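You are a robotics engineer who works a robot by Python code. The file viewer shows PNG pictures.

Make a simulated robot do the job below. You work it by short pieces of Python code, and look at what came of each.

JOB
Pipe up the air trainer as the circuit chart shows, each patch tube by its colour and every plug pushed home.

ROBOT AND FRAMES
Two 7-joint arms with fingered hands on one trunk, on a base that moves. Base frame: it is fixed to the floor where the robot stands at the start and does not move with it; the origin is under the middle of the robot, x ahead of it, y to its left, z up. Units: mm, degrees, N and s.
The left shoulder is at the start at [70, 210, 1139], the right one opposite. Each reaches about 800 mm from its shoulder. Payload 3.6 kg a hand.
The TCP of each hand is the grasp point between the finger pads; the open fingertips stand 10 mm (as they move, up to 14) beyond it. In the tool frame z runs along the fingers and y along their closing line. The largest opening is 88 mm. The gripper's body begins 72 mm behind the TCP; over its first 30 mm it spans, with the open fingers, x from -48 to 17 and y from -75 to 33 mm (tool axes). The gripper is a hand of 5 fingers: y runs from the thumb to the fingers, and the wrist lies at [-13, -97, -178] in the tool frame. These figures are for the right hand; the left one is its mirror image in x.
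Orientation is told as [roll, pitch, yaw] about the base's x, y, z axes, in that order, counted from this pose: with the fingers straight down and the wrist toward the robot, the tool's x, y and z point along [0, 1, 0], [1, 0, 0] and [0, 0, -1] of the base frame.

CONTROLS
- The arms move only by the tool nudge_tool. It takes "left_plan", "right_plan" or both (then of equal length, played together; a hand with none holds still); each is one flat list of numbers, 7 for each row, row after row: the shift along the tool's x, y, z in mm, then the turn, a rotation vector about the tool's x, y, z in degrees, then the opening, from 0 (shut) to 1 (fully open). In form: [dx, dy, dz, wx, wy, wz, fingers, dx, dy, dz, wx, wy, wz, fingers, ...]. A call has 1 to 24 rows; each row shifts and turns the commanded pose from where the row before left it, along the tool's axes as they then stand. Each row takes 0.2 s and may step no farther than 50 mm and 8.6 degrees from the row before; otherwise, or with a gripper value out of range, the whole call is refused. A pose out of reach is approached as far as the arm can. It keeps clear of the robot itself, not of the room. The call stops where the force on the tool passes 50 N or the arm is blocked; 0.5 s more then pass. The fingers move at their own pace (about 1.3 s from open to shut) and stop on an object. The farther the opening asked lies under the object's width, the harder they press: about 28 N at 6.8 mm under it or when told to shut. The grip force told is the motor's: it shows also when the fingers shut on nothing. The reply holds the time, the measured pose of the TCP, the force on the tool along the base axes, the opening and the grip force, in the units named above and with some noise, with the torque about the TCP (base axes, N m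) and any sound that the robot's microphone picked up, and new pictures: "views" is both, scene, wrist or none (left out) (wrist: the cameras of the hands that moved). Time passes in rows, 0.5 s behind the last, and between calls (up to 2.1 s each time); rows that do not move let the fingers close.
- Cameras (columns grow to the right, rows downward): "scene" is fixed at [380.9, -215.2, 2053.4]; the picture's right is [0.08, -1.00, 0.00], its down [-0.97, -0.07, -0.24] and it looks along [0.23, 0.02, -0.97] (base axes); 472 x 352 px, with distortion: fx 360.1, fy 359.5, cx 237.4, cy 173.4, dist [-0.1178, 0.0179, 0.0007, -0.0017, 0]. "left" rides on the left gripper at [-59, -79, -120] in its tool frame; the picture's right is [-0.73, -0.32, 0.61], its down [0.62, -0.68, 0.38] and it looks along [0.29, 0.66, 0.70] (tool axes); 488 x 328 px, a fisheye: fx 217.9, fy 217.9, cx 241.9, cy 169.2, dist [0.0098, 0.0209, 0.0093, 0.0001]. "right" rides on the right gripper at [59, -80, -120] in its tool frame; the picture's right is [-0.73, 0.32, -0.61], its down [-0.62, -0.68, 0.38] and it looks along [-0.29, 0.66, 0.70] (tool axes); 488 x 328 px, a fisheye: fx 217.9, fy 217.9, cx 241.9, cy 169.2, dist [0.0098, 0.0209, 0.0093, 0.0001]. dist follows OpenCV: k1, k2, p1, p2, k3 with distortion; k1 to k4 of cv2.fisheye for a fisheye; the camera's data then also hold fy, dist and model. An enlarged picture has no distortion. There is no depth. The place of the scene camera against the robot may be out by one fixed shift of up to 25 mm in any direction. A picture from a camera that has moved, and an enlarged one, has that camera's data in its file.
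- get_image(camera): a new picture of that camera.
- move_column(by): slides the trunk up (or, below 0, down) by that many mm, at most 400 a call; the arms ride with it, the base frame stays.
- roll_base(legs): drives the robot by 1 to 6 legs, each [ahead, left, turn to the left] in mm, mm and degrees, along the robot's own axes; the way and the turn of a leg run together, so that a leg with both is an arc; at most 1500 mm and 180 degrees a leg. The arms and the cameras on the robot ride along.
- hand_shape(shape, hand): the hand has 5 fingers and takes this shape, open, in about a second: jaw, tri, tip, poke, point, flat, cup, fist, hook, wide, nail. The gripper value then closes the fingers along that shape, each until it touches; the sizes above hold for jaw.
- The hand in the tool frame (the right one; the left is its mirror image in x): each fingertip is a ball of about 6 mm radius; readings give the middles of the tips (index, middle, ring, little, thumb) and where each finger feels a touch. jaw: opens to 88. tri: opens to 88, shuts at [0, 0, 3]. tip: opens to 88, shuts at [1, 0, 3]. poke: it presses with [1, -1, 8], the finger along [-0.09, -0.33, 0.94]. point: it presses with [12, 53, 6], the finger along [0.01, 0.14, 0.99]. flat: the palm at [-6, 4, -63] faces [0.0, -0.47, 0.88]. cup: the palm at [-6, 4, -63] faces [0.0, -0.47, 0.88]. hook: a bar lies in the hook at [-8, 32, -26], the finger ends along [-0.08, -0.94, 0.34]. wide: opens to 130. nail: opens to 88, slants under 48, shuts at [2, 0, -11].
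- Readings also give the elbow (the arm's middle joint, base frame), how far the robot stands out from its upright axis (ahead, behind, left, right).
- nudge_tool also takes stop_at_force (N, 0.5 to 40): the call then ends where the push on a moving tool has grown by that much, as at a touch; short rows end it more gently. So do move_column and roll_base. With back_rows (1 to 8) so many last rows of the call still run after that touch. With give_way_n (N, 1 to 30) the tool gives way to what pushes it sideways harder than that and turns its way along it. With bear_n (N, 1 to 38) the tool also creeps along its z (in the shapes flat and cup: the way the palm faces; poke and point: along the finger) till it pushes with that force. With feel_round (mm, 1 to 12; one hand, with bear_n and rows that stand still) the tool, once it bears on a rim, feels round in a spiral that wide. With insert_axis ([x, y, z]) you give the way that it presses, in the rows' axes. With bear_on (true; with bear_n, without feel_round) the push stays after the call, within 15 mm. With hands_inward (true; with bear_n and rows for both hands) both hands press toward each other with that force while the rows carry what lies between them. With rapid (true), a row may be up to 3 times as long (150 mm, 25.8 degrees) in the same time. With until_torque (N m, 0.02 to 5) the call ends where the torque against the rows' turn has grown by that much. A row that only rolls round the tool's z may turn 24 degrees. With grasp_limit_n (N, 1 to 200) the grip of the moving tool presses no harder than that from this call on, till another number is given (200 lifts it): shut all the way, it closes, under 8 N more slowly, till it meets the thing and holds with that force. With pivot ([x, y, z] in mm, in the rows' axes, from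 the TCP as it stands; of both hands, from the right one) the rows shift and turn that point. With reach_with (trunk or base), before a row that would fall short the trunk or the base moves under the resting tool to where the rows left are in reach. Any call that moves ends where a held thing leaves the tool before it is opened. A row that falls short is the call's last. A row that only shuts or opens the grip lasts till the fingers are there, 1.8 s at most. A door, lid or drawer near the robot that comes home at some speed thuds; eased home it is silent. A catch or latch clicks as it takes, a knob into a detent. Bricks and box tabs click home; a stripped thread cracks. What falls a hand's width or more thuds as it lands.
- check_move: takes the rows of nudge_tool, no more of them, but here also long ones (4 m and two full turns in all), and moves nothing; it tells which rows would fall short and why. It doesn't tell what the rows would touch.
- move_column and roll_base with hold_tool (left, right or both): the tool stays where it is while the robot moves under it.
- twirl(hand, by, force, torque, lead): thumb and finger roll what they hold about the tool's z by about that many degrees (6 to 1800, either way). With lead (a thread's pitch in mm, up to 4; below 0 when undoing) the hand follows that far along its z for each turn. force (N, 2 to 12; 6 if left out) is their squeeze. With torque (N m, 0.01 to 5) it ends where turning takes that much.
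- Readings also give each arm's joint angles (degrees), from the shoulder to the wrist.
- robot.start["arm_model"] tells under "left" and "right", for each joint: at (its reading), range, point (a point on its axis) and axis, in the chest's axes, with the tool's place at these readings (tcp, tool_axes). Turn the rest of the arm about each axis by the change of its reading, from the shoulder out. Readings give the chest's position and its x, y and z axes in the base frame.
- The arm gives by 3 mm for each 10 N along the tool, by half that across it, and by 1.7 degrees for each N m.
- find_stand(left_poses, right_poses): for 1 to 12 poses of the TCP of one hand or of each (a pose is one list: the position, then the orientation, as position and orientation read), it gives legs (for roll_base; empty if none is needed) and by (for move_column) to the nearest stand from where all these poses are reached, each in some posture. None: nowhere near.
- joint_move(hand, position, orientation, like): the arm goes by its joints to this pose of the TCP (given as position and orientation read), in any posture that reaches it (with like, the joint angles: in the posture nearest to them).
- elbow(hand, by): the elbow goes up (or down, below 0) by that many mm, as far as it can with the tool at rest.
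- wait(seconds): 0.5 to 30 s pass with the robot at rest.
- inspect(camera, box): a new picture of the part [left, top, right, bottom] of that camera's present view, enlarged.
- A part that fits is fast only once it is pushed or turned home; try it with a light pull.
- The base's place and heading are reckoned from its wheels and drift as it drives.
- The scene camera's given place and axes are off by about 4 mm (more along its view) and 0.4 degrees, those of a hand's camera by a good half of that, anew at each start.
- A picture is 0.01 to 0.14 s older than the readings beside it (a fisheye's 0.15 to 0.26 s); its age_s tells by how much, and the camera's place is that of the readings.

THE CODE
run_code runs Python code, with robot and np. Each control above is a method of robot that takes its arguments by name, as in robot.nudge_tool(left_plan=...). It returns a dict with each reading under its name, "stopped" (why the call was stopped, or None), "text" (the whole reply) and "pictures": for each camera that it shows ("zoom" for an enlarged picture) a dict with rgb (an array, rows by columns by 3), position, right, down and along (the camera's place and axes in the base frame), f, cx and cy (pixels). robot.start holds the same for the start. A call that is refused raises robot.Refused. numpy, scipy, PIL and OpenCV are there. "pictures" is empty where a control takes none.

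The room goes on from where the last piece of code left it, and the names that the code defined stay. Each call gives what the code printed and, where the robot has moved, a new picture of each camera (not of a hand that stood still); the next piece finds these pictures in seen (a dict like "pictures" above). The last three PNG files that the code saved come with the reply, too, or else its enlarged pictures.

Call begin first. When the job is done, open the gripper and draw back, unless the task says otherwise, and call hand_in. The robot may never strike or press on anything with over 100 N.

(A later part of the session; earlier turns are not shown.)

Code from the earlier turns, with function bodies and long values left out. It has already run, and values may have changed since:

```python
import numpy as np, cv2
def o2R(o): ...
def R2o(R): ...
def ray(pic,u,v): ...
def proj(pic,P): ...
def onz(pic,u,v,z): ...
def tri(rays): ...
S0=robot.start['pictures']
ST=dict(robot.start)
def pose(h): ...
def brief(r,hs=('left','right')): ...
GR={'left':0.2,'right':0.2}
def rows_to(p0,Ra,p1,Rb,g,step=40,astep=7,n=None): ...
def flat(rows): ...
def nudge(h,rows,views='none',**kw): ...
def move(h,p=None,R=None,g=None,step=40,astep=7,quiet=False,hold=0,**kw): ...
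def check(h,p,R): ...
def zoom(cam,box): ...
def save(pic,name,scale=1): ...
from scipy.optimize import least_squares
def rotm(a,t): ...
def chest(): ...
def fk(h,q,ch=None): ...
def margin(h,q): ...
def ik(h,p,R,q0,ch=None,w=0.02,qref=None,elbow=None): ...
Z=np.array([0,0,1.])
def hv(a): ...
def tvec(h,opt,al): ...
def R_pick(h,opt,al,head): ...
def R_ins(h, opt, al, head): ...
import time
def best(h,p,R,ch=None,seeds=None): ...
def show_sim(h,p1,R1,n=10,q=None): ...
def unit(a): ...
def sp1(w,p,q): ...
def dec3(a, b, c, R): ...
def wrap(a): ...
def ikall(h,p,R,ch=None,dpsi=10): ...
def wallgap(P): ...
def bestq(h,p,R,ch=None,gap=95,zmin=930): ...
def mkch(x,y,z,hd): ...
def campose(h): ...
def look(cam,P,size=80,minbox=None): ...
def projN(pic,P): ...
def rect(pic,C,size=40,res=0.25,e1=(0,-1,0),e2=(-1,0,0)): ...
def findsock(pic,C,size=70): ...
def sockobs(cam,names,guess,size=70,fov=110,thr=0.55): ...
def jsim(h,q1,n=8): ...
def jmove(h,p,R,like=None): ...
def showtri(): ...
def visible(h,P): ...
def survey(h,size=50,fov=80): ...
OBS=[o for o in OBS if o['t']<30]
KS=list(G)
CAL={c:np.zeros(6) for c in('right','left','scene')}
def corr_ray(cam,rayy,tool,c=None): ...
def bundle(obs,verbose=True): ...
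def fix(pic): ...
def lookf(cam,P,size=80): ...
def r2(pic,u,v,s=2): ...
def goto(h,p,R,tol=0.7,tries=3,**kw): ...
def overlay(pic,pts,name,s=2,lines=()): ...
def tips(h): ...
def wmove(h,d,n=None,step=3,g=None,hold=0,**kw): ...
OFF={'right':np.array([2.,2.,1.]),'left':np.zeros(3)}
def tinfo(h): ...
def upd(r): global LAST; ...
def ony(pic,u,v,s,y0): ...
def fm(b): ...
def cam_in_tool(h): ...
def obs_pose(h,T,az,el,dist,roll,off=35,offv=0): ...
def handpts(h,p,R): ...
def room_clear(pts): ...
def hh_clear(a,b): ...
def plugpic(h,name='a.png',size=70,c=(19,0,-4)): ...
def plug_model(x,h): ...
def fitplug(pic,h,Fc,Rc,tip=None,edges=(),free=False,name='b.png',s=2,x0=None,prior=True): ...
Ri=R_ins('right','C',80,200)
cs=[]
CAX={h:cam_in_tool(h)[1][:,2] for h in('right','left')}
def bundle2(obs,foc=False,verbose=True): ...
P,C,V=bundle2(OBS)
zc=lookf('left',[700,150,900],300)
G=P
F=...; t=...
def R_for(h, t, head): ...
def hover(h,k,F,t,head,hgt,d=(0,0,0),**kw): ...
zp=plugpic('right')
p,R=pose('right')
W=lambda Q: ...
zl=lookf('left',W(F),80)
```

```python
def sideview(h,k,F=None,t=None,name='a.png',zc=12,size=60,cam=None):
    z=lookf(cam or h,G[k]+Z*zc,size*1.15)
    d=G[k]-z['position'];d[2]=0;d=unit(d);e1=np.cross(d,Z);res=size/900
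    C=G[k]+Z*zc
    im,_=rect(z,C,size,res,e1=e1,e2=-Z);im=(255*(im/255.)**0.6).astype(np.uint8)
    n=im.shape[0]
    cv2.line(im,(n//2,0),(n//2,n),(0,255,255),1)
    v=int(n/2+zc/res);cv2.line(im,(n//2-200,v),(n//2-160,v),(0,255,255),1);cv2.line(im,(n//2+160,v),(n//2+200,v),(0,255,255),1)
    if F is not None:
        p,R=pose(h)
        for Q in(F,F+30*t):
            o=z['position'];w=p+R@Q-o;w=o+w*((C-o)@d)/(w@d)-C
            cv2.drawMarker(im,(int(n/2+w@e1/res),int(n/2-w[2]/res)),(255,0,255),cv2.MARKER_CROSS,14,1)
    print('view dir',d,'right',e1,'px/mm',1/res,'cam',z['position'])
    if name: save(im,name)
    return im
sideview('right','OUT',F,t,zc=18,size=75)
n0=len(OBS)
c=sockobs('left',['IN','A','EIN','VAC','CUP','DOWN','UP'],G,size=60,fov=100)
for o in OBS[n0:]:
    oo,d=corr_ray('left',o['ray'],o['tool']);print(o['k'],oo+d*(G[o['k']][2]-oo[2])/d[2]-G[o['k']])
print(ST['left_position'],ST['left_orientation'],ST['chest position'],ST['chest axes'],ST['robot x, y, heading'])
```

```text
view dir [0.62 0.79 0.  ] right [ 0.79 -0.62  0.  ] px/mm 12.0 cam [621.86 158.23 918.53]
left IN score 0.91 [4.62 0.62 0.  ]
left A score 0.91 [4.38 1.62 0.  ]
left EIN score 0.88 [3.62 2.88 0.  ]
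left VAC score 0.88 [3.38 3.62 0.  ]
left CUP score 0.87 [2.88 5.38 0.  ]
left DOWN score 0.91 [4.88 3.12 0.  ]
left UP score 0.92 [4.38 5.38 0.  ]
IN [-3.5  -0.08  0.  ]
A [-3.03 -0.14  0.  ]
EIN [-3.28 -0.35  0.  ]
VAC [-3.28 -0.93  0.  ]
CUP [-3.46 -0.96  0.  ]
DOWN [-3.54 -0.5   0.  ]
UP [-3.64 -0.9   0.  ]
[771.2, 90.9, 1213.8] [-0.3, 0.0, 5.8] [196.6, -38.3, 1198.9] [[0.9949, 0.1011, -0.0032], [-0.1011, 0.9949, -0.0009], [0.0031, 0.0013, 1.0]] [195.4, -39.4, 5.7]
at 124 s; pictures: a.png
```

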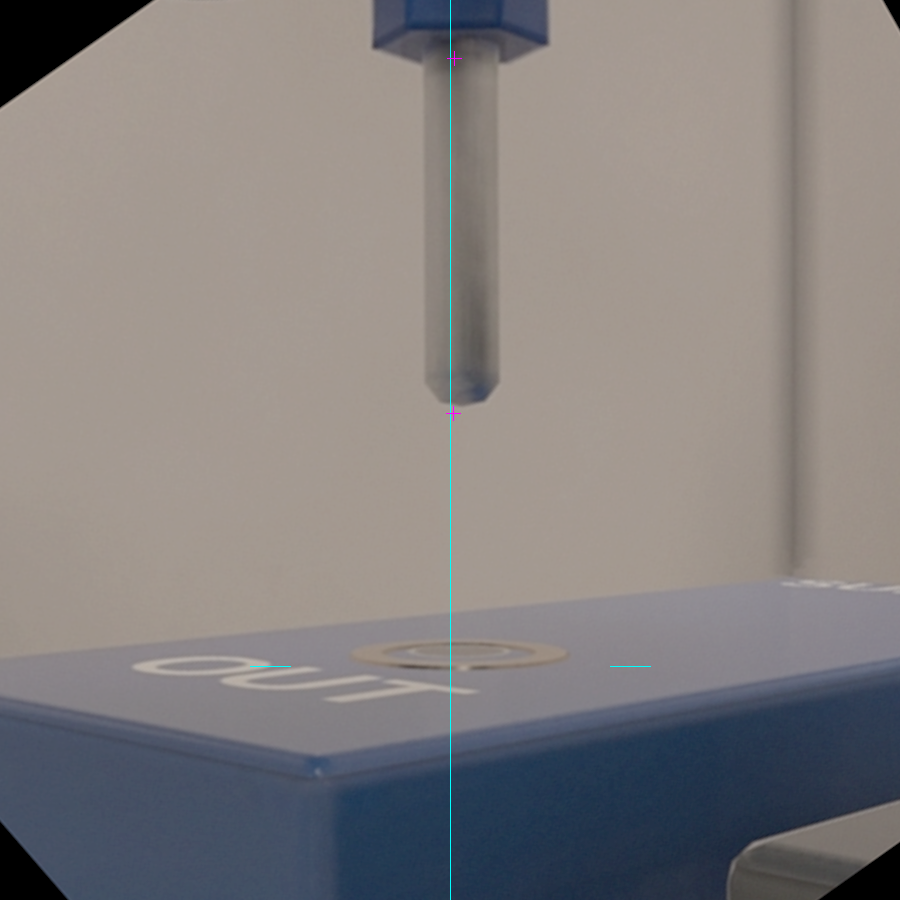

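```python
OBS=[o for o in OBS if not(o['cam']=='left' and o['t']<20)]
P,C,V=bundle2(OBS);G=P;CAL.update(C)
# fixed camera-in-tool transforms, so that a picture's own pose gives the tool pose
CT={}
for h,s in(('right',1),('left',-1)):
    cR=cam_in_tool(h)[1];U,_,Vt=np.linalg.svd(cR)
    CT[h]=(np.array([59.*s,-79.5,-120]),U@Vt)
def look(cam,P,size=80,minbox=None):
    c=S0['scene'] if cam=='scene' else campose(cam)
    P=np.array(P,float)
    u,v=proj(c,P);dist=np.linalg.norm(P-c['position'])
    hw=max(size/dist*c['f']/2,(minbox or 50)/2)
    W,H=(472,352) if cam=='scene' else (488,328)
    hh=hw*(352/472 if cam=='scene' else 1)
    b=[max(0,u-hw),max(0,v-hh),min(W,u+hw),min(H,v+hh)]
    pic=zoom(cam,b);pic['cam']=cam
    if cam!='scene':
        R=np.array([pic['right'],pic['down'],pic['along']]).T@CT[cam][1].T;U,_,Vt=np.linalg.svd(R);R=U@Vt
        pic['tool']=(pic['position']-R@CT[cam][0],R)
    return pic
for i in range(3):
    r=upd(robot.wait(seconds=0.5));z=look('right',G['OUT'],60);print(ST['right_position'],z['tool'][0],R2o(z['tool'][1]),ST['right_orientation'])
zp=plugpic('right',None)
F,t=fitplug(zp,'right',Fc={0:(564,428),1:(562,470),2:(505,554),3:(459,589)},Rc={0:(816,602),1:(824,653),2:(776,734)},tip=(187,293),edges=[(231,270),(524,465),(180,337),(474,535)],name='a.png')
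p,R=zp['tool'];W=lambda Q:p+R@Q
print('tip-socket',W(F+30*t)-G['OUT'])
zl=lookf('left',W(F-20*t),50);im=overlay(zl,[W(F+30*t),W(F),W(F-26*t),W(F-34*t),G['OUT']],None);save((255*(im/255.)**0.6),'b.png')
```

```text
cost 15.242688466419612 OUT [711.1  271.97 899.77] UP [741.39 -92.06 899.75] sd [0.64 1.22 0.71]
{'right': array([ 1.26, -0.18, -3.5 ,  0.11, -0.06,  0.04]), 'left': array([-2.05, -5.73, -7.09, -0.  , -0.12, -0.1 ]), 'scene': array([-1.03, 14.26, -8.2 ,  0.21,  0.  ,  0.22])} {'right': np.float64(-5.6199701599802645e-21), 'left': np.float64(4.1843886402264085e-20), 'scene': np.float64(-1.432002756567145e-20)} [0.49 0.69 0.93 0.07 0.1  0.09] [1.   1.   1.   0.12 0.14]
[715.7, 276.3, 967.6] [716.33 276.22 967.43] [-84.49  -0.53 109.7 ] [-84.4, -0.6, 109.7]
[715.6, 276.3, 967.6] [716.32 276.22 967.43] [-84.49  -0.53 109.71] [-84.4, -0.6, 109.7]
[715.6, 276.3, 967.6] [716.32 276.22 967.43] [-84.49  -0.53 109.71] [-84.4, -0.6, 109.7]
x [ 15.82  -2.14  -2.97  84.8   -0.89 -26.54] sd [0.17 0.27 0.41 0.61 0.39 0.86] rms 0.96
tip [45.7  -2.61 -0.25] t [ 1.   -0.02  0.09]
tip-socket [ 1.6   0.63 22.18]
at 126 s; pictures: scene, a.png, b.png
```

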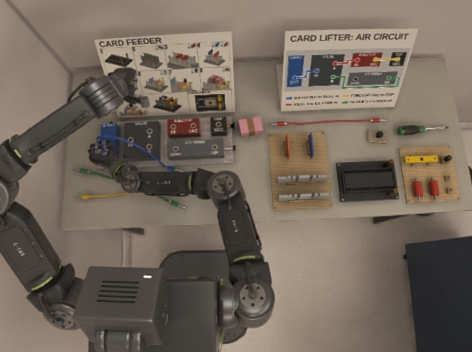

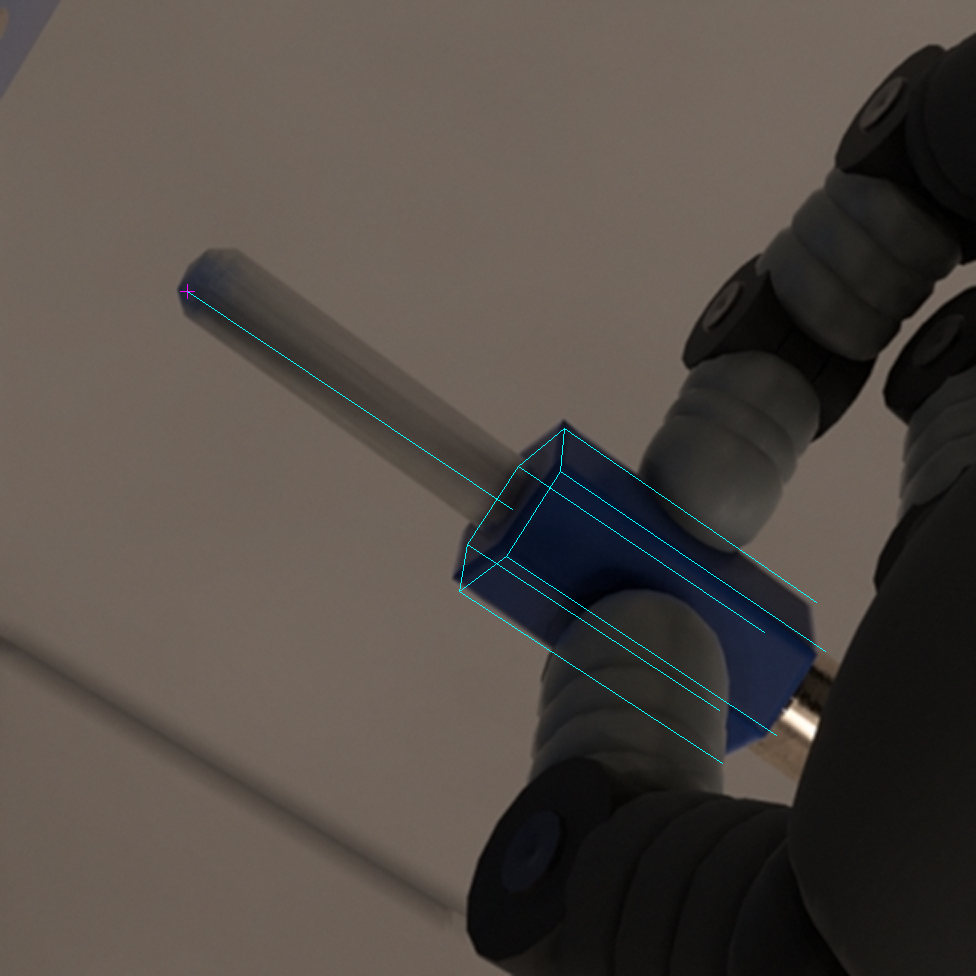

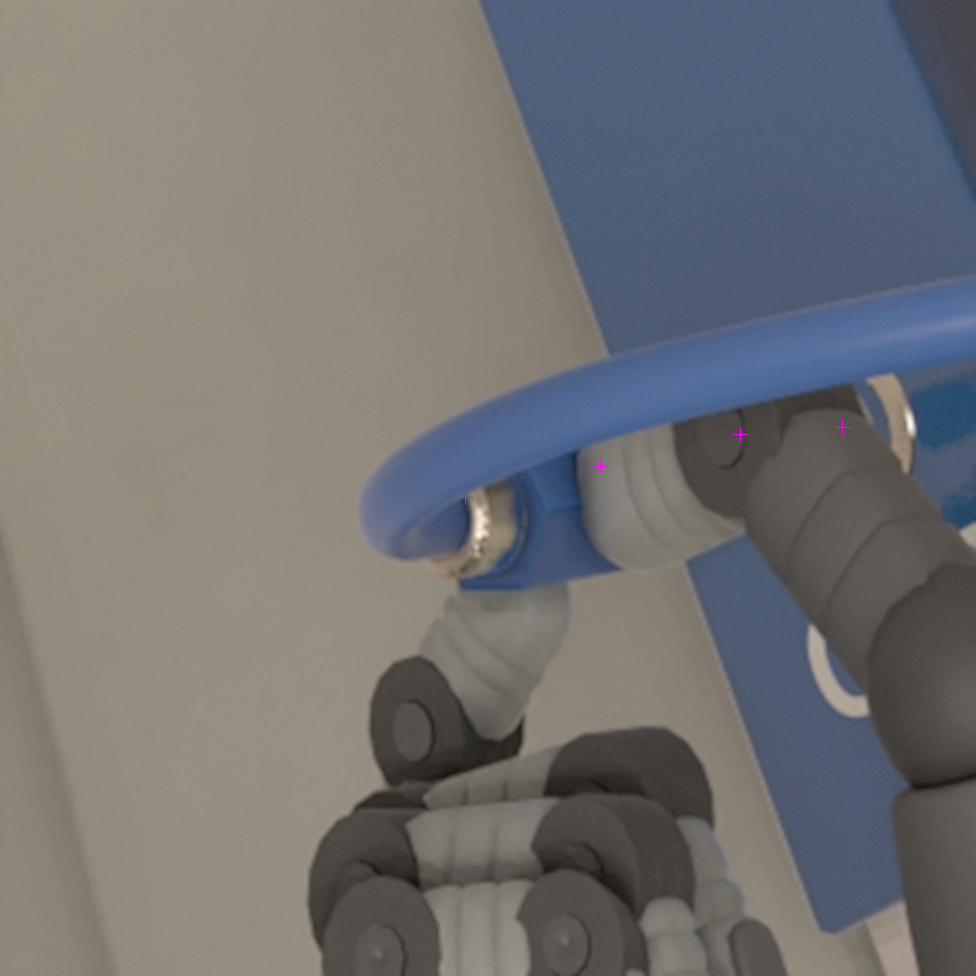

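```python
from scipy.ndimage import map_coordinates,gaussian_filter
DIM=dict(Rh=7.28,L=25.6,Lp=29.6,rp=3.0)
def plug_edges(x,h,cp):
    F,t,e1,e2=plug_model(x,h);D=DIM
    ring=[D['Rh']*(np.cos(k*np.pi/3)*e1+np.sin(k*np.pi/3)*e2) for k in range(6)]
    v=unit(cp-F);vis=[(unit(ring[k]+ring[(k+1)%6])@v)>0.12 for k in range(6)]
    return F,t,ring,vis,v
def samples(x,h,cp,vis,fvis):
    F,t,ring,_,v=plug_edges(x,h,cp);D=DIM;S=[]
    for k in range(6):
        a,b=ring[k],ring[(k+1)%6]
        if vis[k] or vis[k-1]:
            for s_ in(1,2.2,3.4,4.6,5.8,D['L']-3.5,D['L']-2.2,D['L']-1): S.append((F+a-s_*t,t,1.))
        if vis[k]:
            for w in(.2,.35,.5,.65,.8):
                S.append((F+a+(b-a)*w,unit(b-a),1.));S.append((F+a+(b-a)*w-D['L']*t,unit(b-a),1.))
    n=unit(np.cross(t,v))
    for s_ in np.arange(5,27,1.2):
        for sg in(1,-1): S.append((F+s_*t+sg*D['rp']*n,t,1.))
    bulge=abs(t@v)*1.7
    for w in(-.8,-.4,0,.4,.8): S.append((F+(D['Lp']+bulge)*t+w*n,n,1.5))
    return np.array([a[0] for a in S]),np.array([a[1] for a in S]),np.array([a[2] for a in S])
XP={}
def track(h,x0=None,name='a.png',pic=None,quiet=False,ranges=(22,14,8,5,3,3)):
    pic=plugpic(h,None) if pic is None else pic
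    p,R=pic['tool'];cp=R.T@(pic['position']-p)
    I=gaussian_filter((np.asarray(pic['rgb'],float)/255)**0.6*255,(0.9,0.9,0))
    pj=lambda Q:projN(pic,p+Q@R.T)
    def run(x):
        for rg in ranges:
            F,t,ring,vis,v=plug_edges(x,h,cp);Q,Dv,Wt=samples(x,h,cp,vis,None)
            uv=pj(Q);d=pj(Q+0.5*Dv)-uv;d/=np.linalg.norm(d,axis=1)[:,None];n=np.c_[-d[:,1],d[:,0]]
            ss=np.arange(-rg-1,rg+1.01,0.5);prof=0
            for o in(-2,-1,0,1,2):
                pts=uv[:,None]+o*d[:,None]+ss[None,:,None]*n[:,None]
                prof=prof+np.stack([map_coordinates(I[...,c],[pts[...,1],pts[...,0]],order=1,mode='nearest') for c in range(3)],-1)/5
            g=np.linalg.norm(prof[:,4:]-prof[:,:-4],axis=-1);s2=ss[2:-2]
            gw=np.sqrt(g)*np.exp(-(s2/(rg*1.1))**2/2);j=gw.argmax(1);gm=g[np.arange(len(j)),j]
            tgt=uv+s2[j][:,None]*n;w=np.clip(gm/8,0,1)*Wt
            def f(xx):
                Q2=samples(xx,h,cp,vis,None)[0]
                return np.r_[w*((pj(Q2)-tgt)*n).sum(1)/max(0.6,rg/8),(xx[1]-x[1])/2,(xx[3:5]-x[3:5])/6,(xx[5]-x[5])/8]
            r=least_squares(f,x,loss='cauchy',max_nfev=12);x=r.x
        res=np.abs(r.fun[:-4])
        return x,float(np.sum((res<1)*w)/len(w))
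    x0=XP[h] if x0 is None else np.array(x0,float)
    x,sc=run(x0)
    if sc<0.7:
        for dx in([0,0,0,6,0,0],[0,0,0,-6,0,0],[0,0,3,0,0,0],[0,0,-3,0,0,0],[2,0,0,0,0,0],[-2,0,0,0,0,0],[0,0,0,0,0,20],[0,0,0,0,0,-20]):
            x2,s2_=run(x0+dx)
            if s2_>sc: x,sc=x2,s2_
            if sc>0.75: break
    XP[h]=x;F,t,ring,vis,v=plug_edges(x,h,cp)
    if not quiet: print('   plug x',x,'score %.2f'%sc,'tip',F+DIM['Lp']*t)
    if name:
        im=cv2.resize((255*(np.asarray(pic['rgb'])/255.)**0.6).astype(np.uint8),None,fx=2,fy=2,interpolation=cv2.INTER_CUBIC)
        for u in pj(samples(x,h,cp,vis,None)[0]): cv2.circle(im,(int(round(u[0]*2+.5)),int(round(u[1]*2+.5))),2,(0,255,255),-1)
        save(im,name)
    W=lambda Q:p+R@Q
    return dict(F=F,t=t,tip=W(F+DIM['Lp']*t),axis=R@t,Fw=W(F),tool=(p,R),score=sc)
t0=time.time();k_=track('right',[15.8,-2.1,-3,84.8,-.9,-26.5]);print(k_['tip']-G['OUT'],k_['axis'],time.time()-t0)
k2=track('right',name=None);print(k2['tip']-G['OUT'],k2['axis'])
overlay(zl,[k2['Fw']-k2['axis']*s_ for s_ in(0,25.6,33.6)],'b.png')
```

```text
plug x [ 17.08  -2.69  -4.66  84.37   1.82 -24.59] score 0.76 tip [46.52 -1.75 -1.76]
[-0.19  0.91 21.51] [-0.01  0.04 -1.  ] 3.0094387531280518
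   plug x [ 17.84  -3.69  -6.18  85.71   1.   -24.83] score 0.81 tip [47.35 -3.17 -3.97]
[-1.85 -1.19 20.88] [-0.03  0.02 -1.  ]
at 126 s; pictures: a.png, b.png
```

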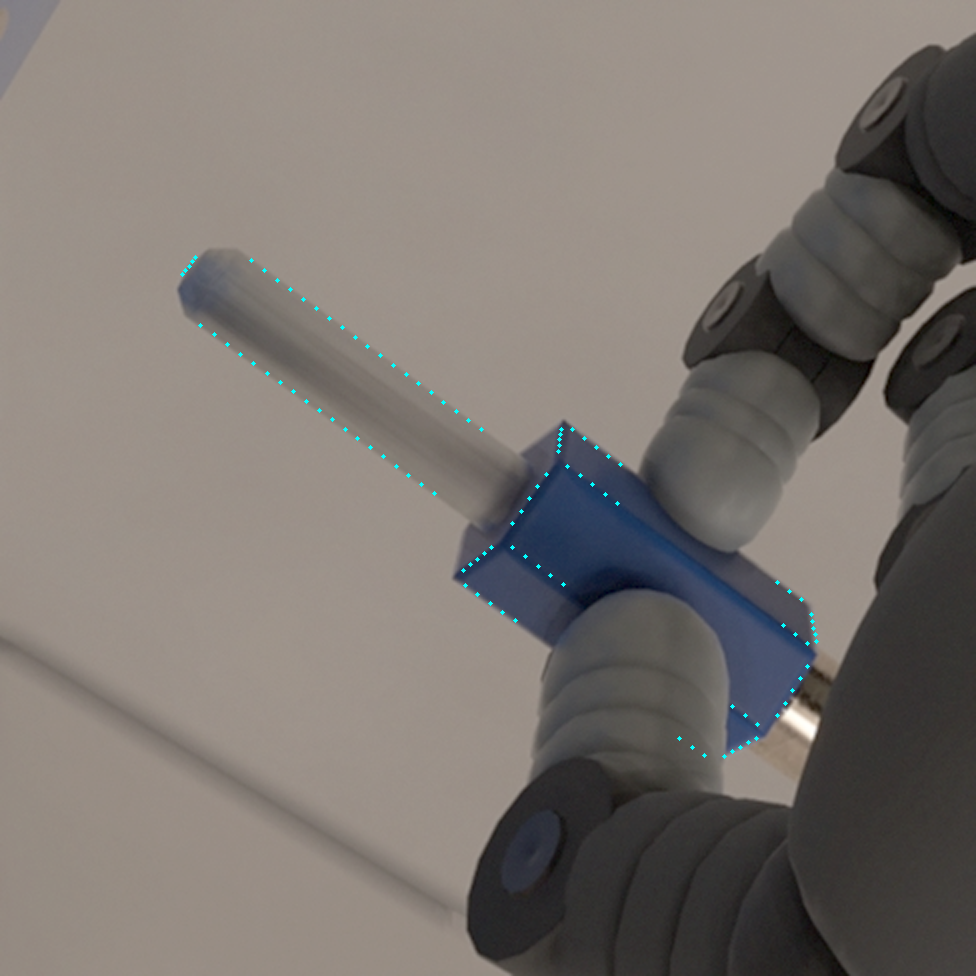

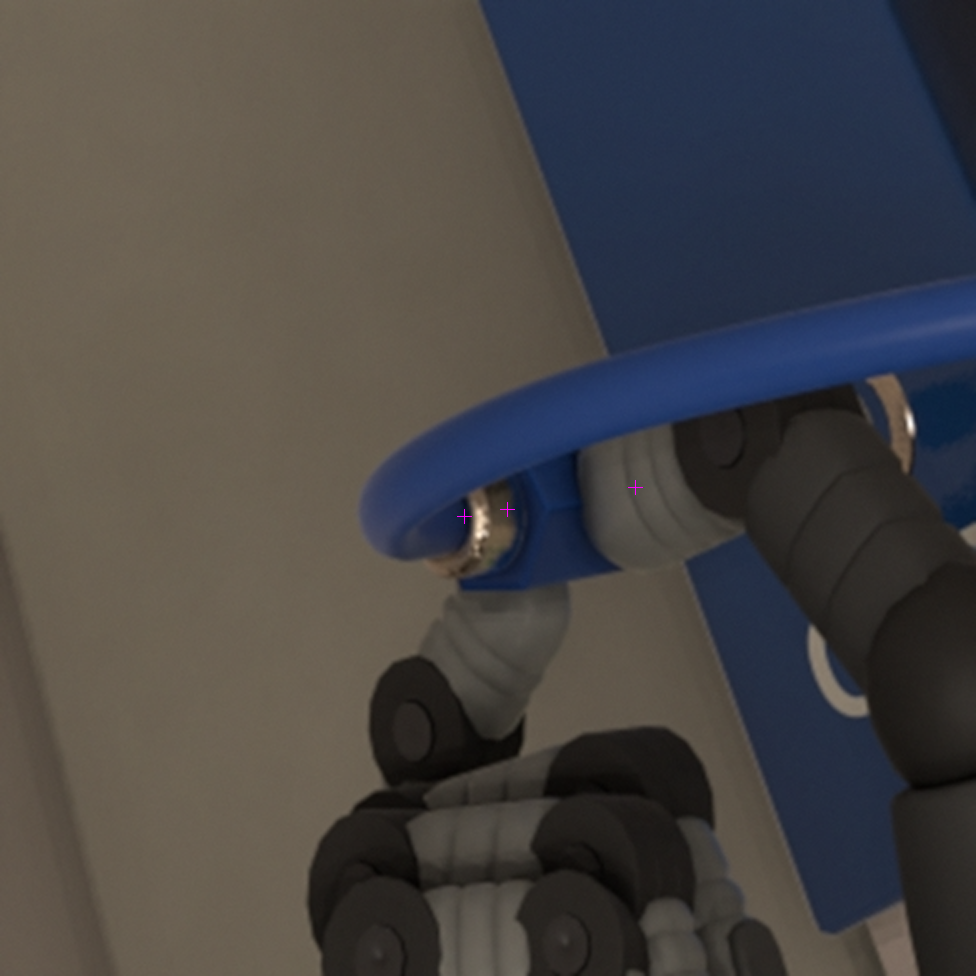

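```python
import inspect as _i
YOFF={'right':-0.5,'left':0.}
def track(h,x0=None,name='a.png',pic=None,quiet=False,ranges=(16,10,6,4,3)):
    pic=plugpic(h,None) if pic is None else pic
    p,R=pic['tool'];cp=R.T@(pic['position']-p)
    tc=ST.get(h+'_touch');ym=None
    if tc and tc[0] and tc[4]: ym=(tc[0][1]+tc[4][1])/2+YOFF[h]
    I=gaussian_filter((np.asarray(pic['rgb'],float)/255)**0.6*255,(0.9,0.9,0))
    pj=lambda Q:projN(pic,p+Q@R.T)
    def run(x):
        for rg in ranges:
            F,t,ring,vis,v=plug_edges(x,h,cp);Q,Dv,Wt=samples(x,h,cp,vis,None)
            uv=pj(Q);d=pj(Q+0.5*Dv)-uv;d/=np.linalg.norm(d,axis=1)[:,None];n=np.c_[-d[:,1],d[:,0]]
            ss=np.arange(-rg-1,rg+1.01,0.5);prof=0
            for o in(-2,-1,0,1,2):
                pts=uv[:,None]+o*d[:,None]+ss[None,:,None]*n[:,None]
                prof=prof+np.stack([map_coordinates(I[...,c],[pts[...,1],pts[...,0]],order=1,mode='nearest') for c in range(3)],-1)/5
            g=np.linalg.norm(prof[:,4:]-prof[:,:-4],axis=-1);s2=ss[2:-2]
            gw=np.sqrt(g)*np.exp(-(s2/(rg*1.1))**2/2);j=gw.argmax(1);gm=g[np.arange(len(j)),j]
            tgt=uv+s2[j][:,None]*n;w=np.clip(gm/8,0,1)*Wt
            def f(xx):
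                Q2=samples(xx,h,cp,vis,None)[0];e=w*((pj(Q2)-tgt)*n).sum(1)/max(0.6,rg/8)
                e=np.sign(e)*np.sqrt(np.log1p(e**2))
                yy=xx[1]-13*np.sin(np.radians(xx[4]))
                return np.r_[e,(yy-(x[1] if ym is None else ym))/(2 if ym is None else .2),(xx[3]-x[3])/6,xx[4]/2.5,(xx[5]-x[5])/8]
            r=least_squares(f,x,max_nfev=10,diff_step=None);x=r.x
        res=np.abs(r.fun[:-4])
        return x,float(np.sum((res<.85)*w)/len(w))
    x0=XP[h] if x0 is None else np.array(x0,float)
    x,sc=run(x0)
    if sc<0.68:
        for dx in([0,0,0,6,0,0],[0,0,0,-6,0,0],[0,0,3,0,0,0],[0,0,-3,0,0,0],[2,0,0,0,0,0],[-2,0,0,0,0,0],[0,0,0,0,0,20],[0,0,0,0,0,-20]):
            x2,s2_=run(x0+dx)
            if s2_>sc: x,sc=x2,s2_
            if sc>0.72: break
    XP[h]=x;F,t,ring,vis,v=plug_edges(x,h,cp)
    if not quiet: print('   plug x',x,'score %.2f'%sc,'tip',F+DIM['Lp']*t,'ym',ym)
    if name:
        im=cv2.resize((255*(np.asarray(pic['rgb'])/255.)**0.6).astype(np.uint8),None,fx=2,fy=2,interpolation=cv2.INTER_CUBIC)
        for u in pj(samples(x,h,cp,vis,None)[0]): cv2.circle(im,(int(round(u[0]*2+.5)),int(round(u[1]*2+.5))),2,(0,255,255),-1)
        save(im,name)
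    W=lambda Q:p+R@Q
    return dict(F=F,t=t,tip=W(F+DIM['Lp']*t),axis=R@t,Fw=W(F),tool=(p,R),score=sc)
def rel(h,d=(0,0,0),M=None,about=None,**kw):
    # shift by d and turn by M (base axes) about the point 'about'
    p,R=pose(h);M=np.eye(3) if M is None else M;c=p if about is None else about
    kw.setdefault('step',6);kw.setdefault('astep',3)
    return move(h,c+M@(p-c)+np.array(d,float),M@R,quiet=True,**kw)
def servo(h,k,hgt,off=(0,0,0),n=3,tol=0.45,name='a.png'):
    for i in range(n+1):
        m=track(h,name=name);e=G[k]+np.array(off,float)+Z*hgt-m['tip']
        ang=np.degrees(np.arccos(-m['axis'][2]));print('tip-socket',m['tip']-G[k],'tilt %.1f'%ang,m['axis'])
        if i==n or (np.linalg.norm(e[:2])<tol and abs(e[2])<1.5 and ang<1.5): break
        if m['score']<0.5 : print('poor fit');break
        M=rotm(np.cross(m['axis'],-Z),np.radians(ang)) if ang>1.2 else None
        r=rel(h,e,M,m['tip'],hold=1)
        if r['stopped']: break
    return m
XP['right']=np.array([17,-2.7,-4.7,85,1,-25.])
m=servo('right','OUT',4)
sideview('right','OUT',name='b.png')
```

```text
plug x [ 17.01  -2.55  -4.46  84.47   1.79 -24.37] score 0.80 tip [46.46 -1.63 -1.6 ] ym -2.6
tip-socket [-0.08  1.08 21.56] tilt 2.3 [-0.01  0.04 -1.  ]
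   plug x [ 17.65  -2.46  -5.5   87.21   3.91 -24.08] score 0.78 tip [47.15 -0.45 -4.07] ym -3.3
tip-socket [-3.37  1.56  3.21] tilt 3.5 [-0.06  0.02 -1.  ]
   plug x [ 16.76  -1.36  -4.55  83.61   8.51 -25.06] score 0.76 tip [45.85  3.02 -1.29] ym -2.5999999999999996
tip-socket [1.4  3.09 3.19] tilt 5.8 [ 0.03  0.1  -0.99]
   plug x [ 16.57  -1.35  -4.01  82.9    7.68 -25.17] score 0.74 tip [45.68  2.61 -0.39] ym -2.1500000000000004
tip-socket [1.33 0.6  4.78] tilt 1.2 [ 0.02 -0.01 -1.  ]
view dir [0.59 0.81 0.  ] right [ 0.81 -0.59  0.  ] px/mm 15.0 cam [624.52 153.05 915.87]
at 129 s; pictures: scene, right, a.png, b.png
```

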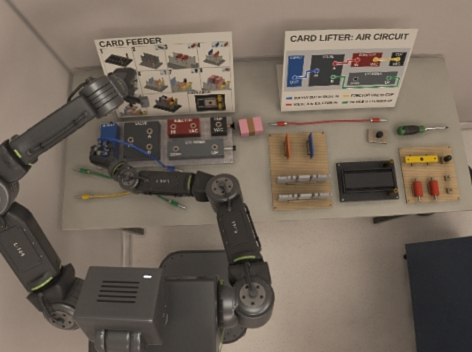

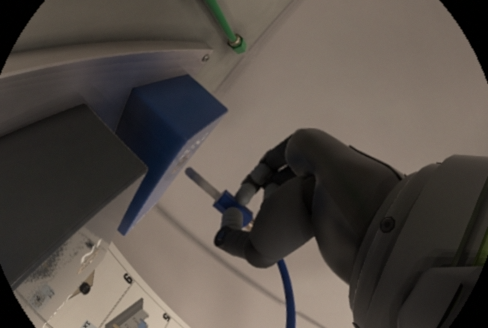

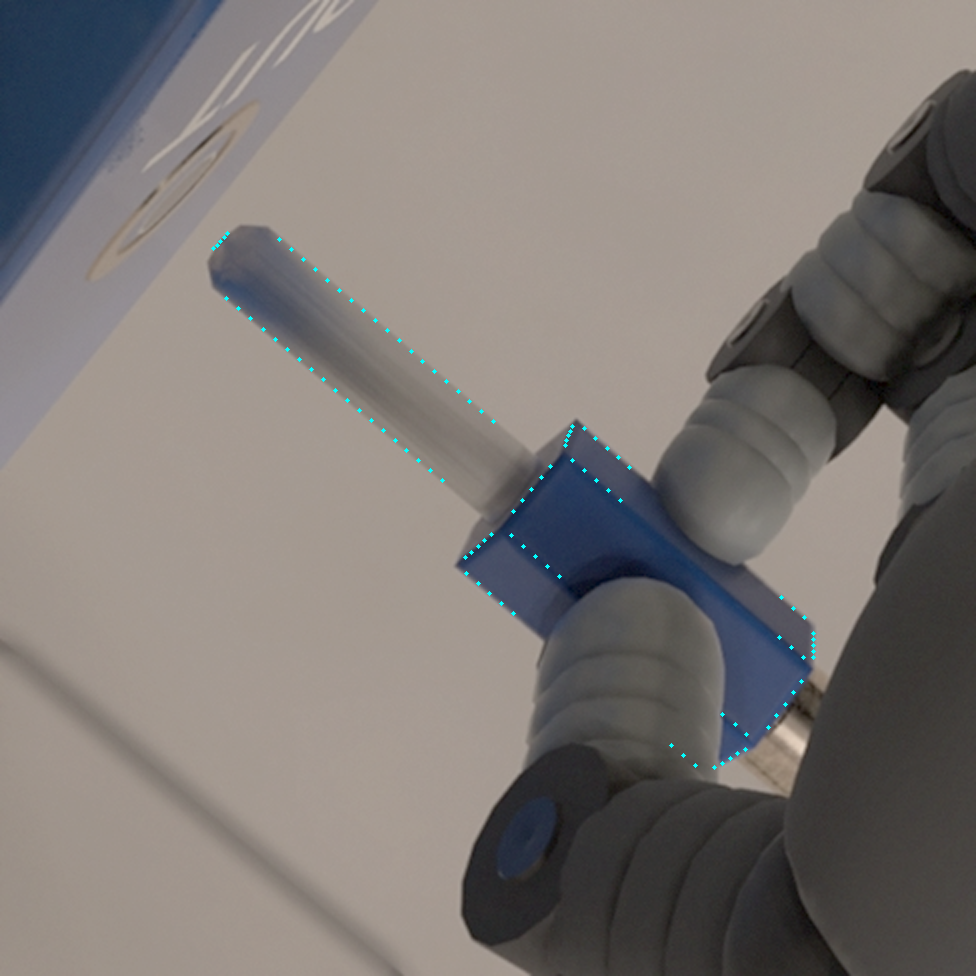

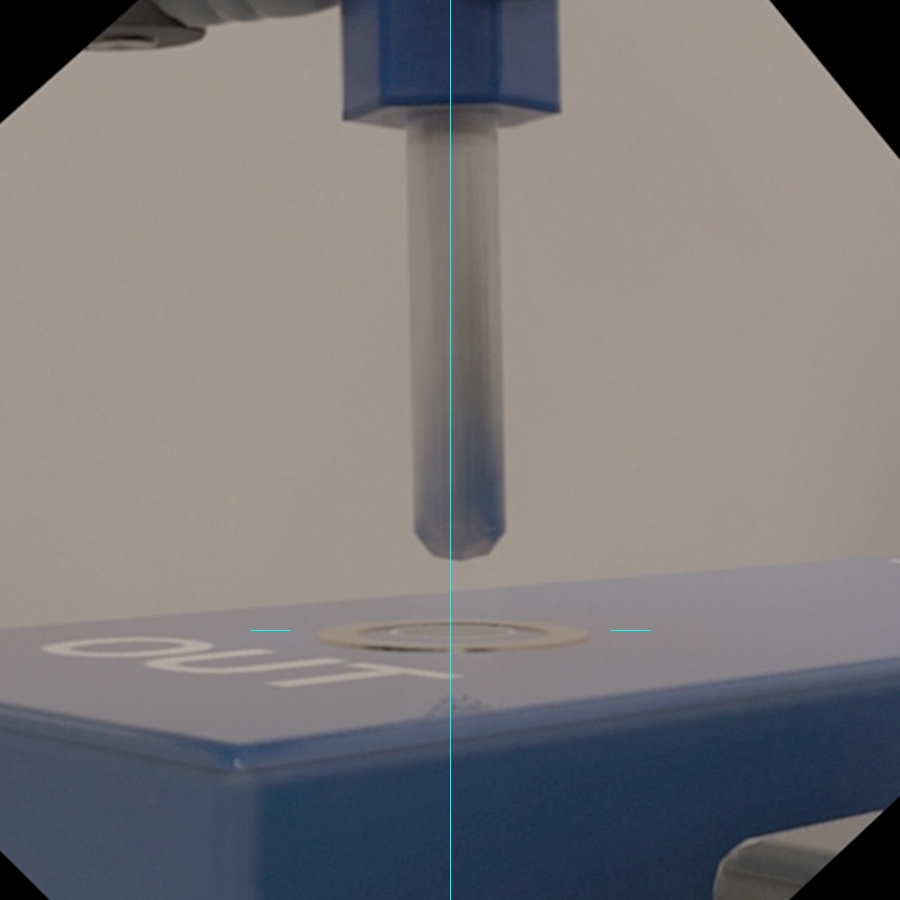

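```python
r=wmove('right',[-1.0,-0.3,-2],n=2,hold=1)
m=track('right',name=None);print(m['tip']-G['OUT'],m['axis'])
r=wmove('right',[0,0,-10],step=0.8,stop_at_force=2.5);tinfo('right')
m=track('right');print(m['tip']-G['OUT'],m['axis'])
sideview('right','OUT',name='b.png')
```

```text
right p [715.0, 277.9, 947.9] o [-83.7, 8.7, 110.3] F [0.2, -0.3, 0.2] w 4.1 gf 11.4 q [62.0, -6.1, -94.3, 72.8, -21.6, -30.9, -2.9]
   plug x [ 16.39  -1.85  -3.96  81.87   6.34 -25.12] score 0.78 tip [45.52  1.42  0.2 ] ym -3.1500000000000004
[2.93 0.2  2.28] [ 0.05 -0.03 -1.  ]
right p [713.3, 276.6, 943.1] o [-83.7, 8.7, 110.3] F [1.3, -0.2, -0.6] w 3.9 gf 10.6 q [61.1, -6.1, -94.0, 72.3, -22.8, -30.5, -2.7]
STOPPED stopped in row 10 (right hand): the force on the tool changed by as much as was asked; the commanded pose now lies on the row's line, as far along as the tool got
   touch [[1.4, 4.3, -6.6], None, None, None, [1.3, -8.3, -7.5]] tips [[3.9, 6.5, -9.6], [0.0, -12.3, -11.1]]
   plug x [ 13.9   -2.37  -2.17  78.67   1.07 -24.38] score 0.79 tip [42.92 -1.82  3.64] ym -2.5000000000000004
[ 4.45 -3.33  0.54] [ 0.13 -0.09 -0.99]
view dir [0.59 0.8  0.  ] right [ 0.8  -0.59  0.  ] px/mm 15.0 cam [622.12 151.45 908.56]
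at 132 s; pictures: scene, right, a.png, b.png
```

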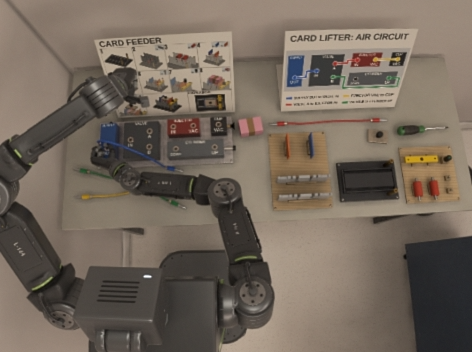

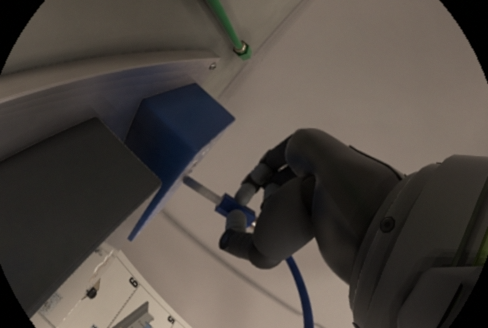

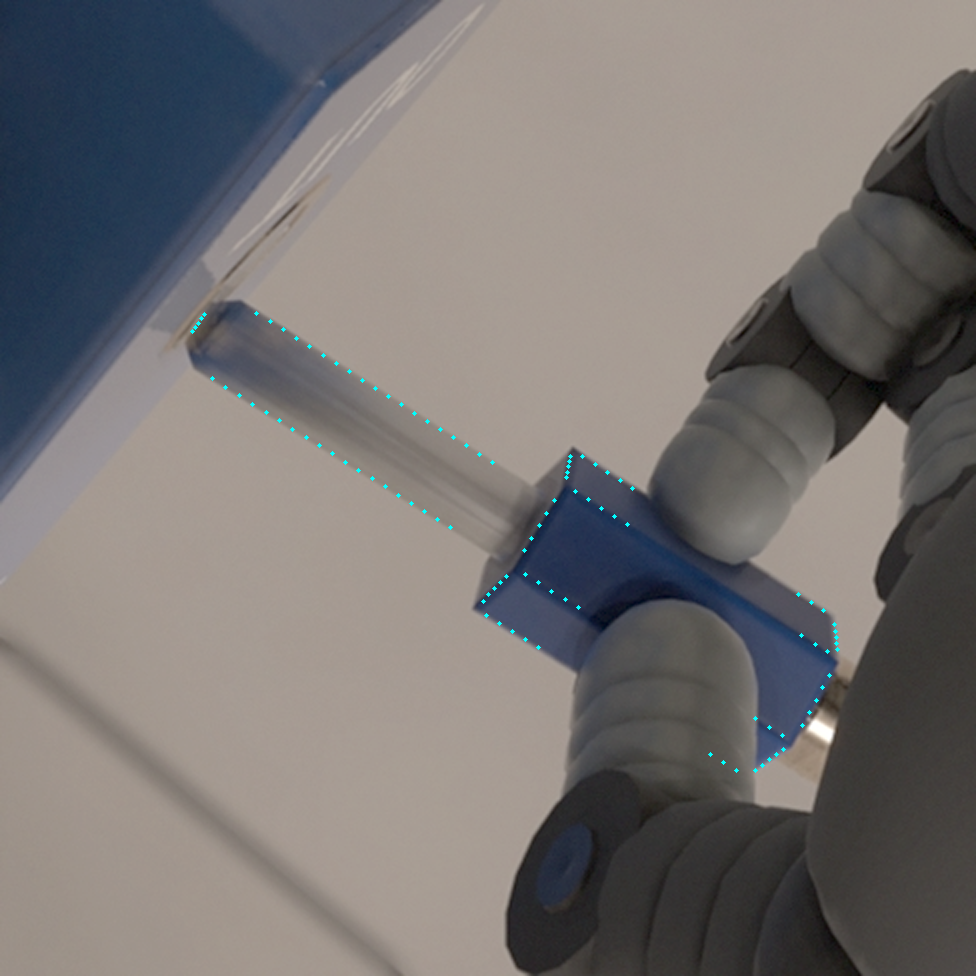

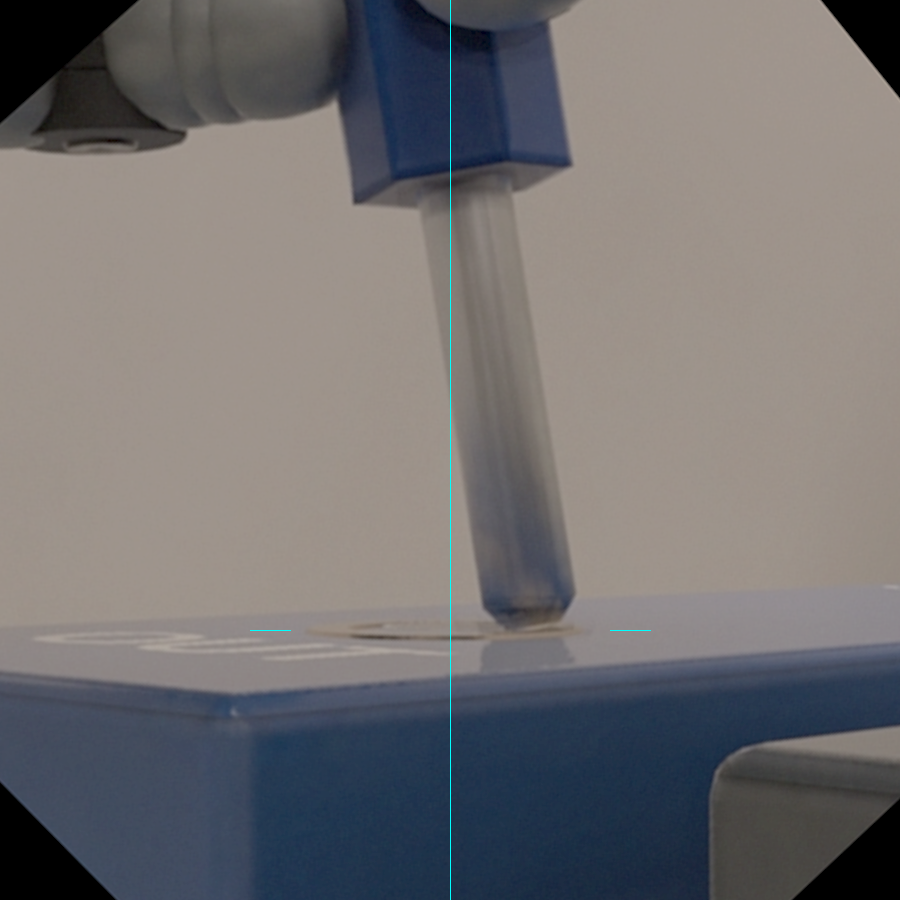

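```python
def meas(h,k,name=None):
    m=track(h,name=name,quiet=True);m['e']=m['tip']-G[k];m['ang']=np.degrees(np.arccos(-m['axis'][2]))
    print('  tip-socket',m['e'],'tilt %.1f'%m['ang'],m['axis'][:2],'x',XP[h].round(1),'sc %.2f'%m['score'],'F',ST[h+'_contact_force'])
    return m
def tryin(h,k,off=(0,0),n=8,hov=2.0,tol=0.8,dn=5):
    off=np.r_[off,0.]
    for i in range(n):
        m=meas(h,k)
        if m['score']<0.45: print('poor fit');return False
        e=m['e']-off
        if np.linalg.norm(e[:2])<tol and m['ang']<4 and e[2]<hov+1.5:
            p,R=pose(h);d=np.array([-e[0]*.7,-e[1]*.7,-e[2]-dn]);nn=int(np.ceil(-d[2]/1.2))
            rows=[list(R.T@np.array([d[0],d[1],d[2]/nn]))+[0,0,0,GR[h]]]+[list(R.T@np.array([0,0,d[2]/nn]))+[0,0,0,GR[h]]]*(nn-1)
            r=nudge(h,rows,stop_at_force=2.0);print('  down:',r['stopped'])
            m=meas(h,k);return m
        M=rotm(np.cross(m['axis'],-Z),np.radians(m['ang']*0.7)) if m['ang']>2.5 else None
        if e[2]<0.8: rel(h,[0,0,hov-e[2]]);continue
        r=rel(h,np.array([-e[0]*.85,-e[1]*.85,hov-e[2]]),M,m['tip'])
        if r['stopped']: return False
    return None
r=wmove('right',[0,0,3],n=1)
m=tryin('right','OUT')
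sideview('right','OUT',name='b.png')
```

```text
right p [714.3, 276.1, 946.9] o [-83.7, 8.7, 110.3] F [0.1, 0.4, -0.2] w 3.9 gf 11.1 q [61.6, -6.0, -94.0, 72.6, -22.2, -30.6, -2.9]
  tip-socket [ 6.5  -3.79  3.68] tilt 9.5 [ 0.13 -0.1 ] x [ 14.2  -2.7  -2.5  78.7   0.6 -24.8] sc 0.72 F [0.1, 0.4, -0.2]
  tip-socket [-0.03  0.21  1.68] tilt 2.8 [ 0.04 -0.02] x [ 14.2  -2.8  -2.7  78.4   0.8 -24.7] sc 0.82 F [-0.3, 0.0, -0.5]
  down: stopped in row 6 (right hand): the force on the tool changed by as much as was asked; the commanded pose now lies on the row's line, as far along as the tool got
  tip-socket [ 0.65 -1.3  -2.19] tilt 2.1 [ 0.01 -0.04] x [ 15.7  -4.5  -2.4  80.5   0.8 -29.9] sc 0.88 F [-0.9, 0.7, -0.3]
view dir [0.62 0.79 0.  ] right [ 0.79 -0.62  0.  ] px/mm 15.0 cam [619.55 155.51 907.57]
at 136 s; pictures: scene, right, b.png
```

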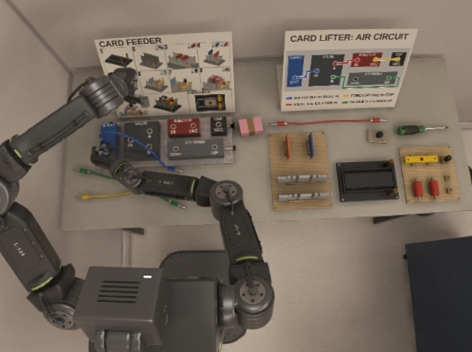

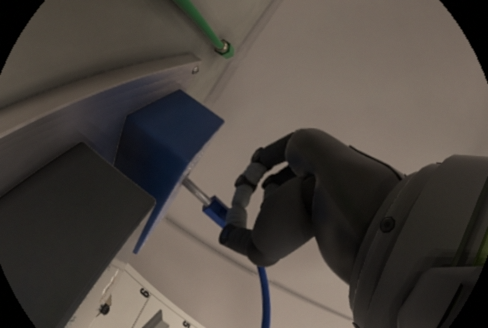

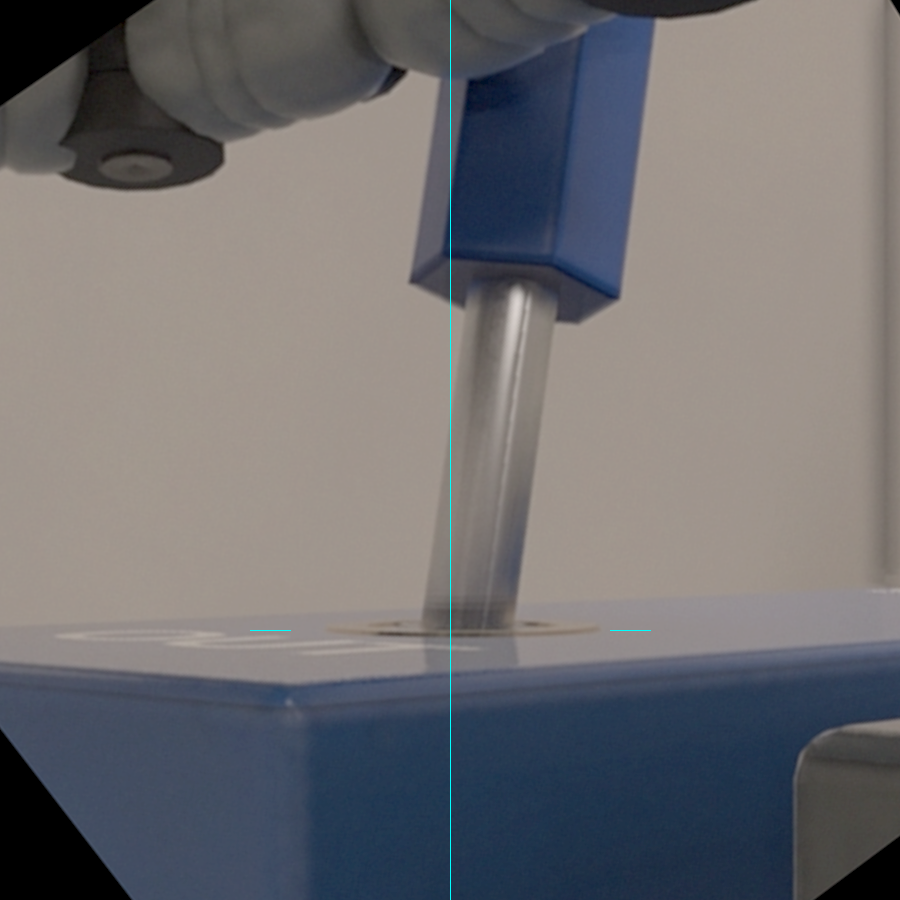

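```python
r=upd(robot.wait(seconds=0.5));brief(r,('right',));tinfo('right')
zp=plugpic('right',c=(19,-2,3))
zl=lookf('left',G['OUT']+[0,0,35],70);im=overlay(zl,[G['OUT']+Z*s_ for s_ in(0,23,49,57)],None);save((255*(im/255.)**0.6),'b.png')
```

```text
right p [713.5, 279.2, 941.8] o [-80.2, 2.9, 110.5] F [0.5, 0.2, 0.3] w 0.0 gf 10.5 q [58.9, -5.7, -90.8, 72.1, -23.1, -27.8, 0.4]
   touch None tips [[3.6, 0.3, -11.8], [1.7, -6.0, -12.2]]
at 136 s; pictures: scene, a.png, b.png
```

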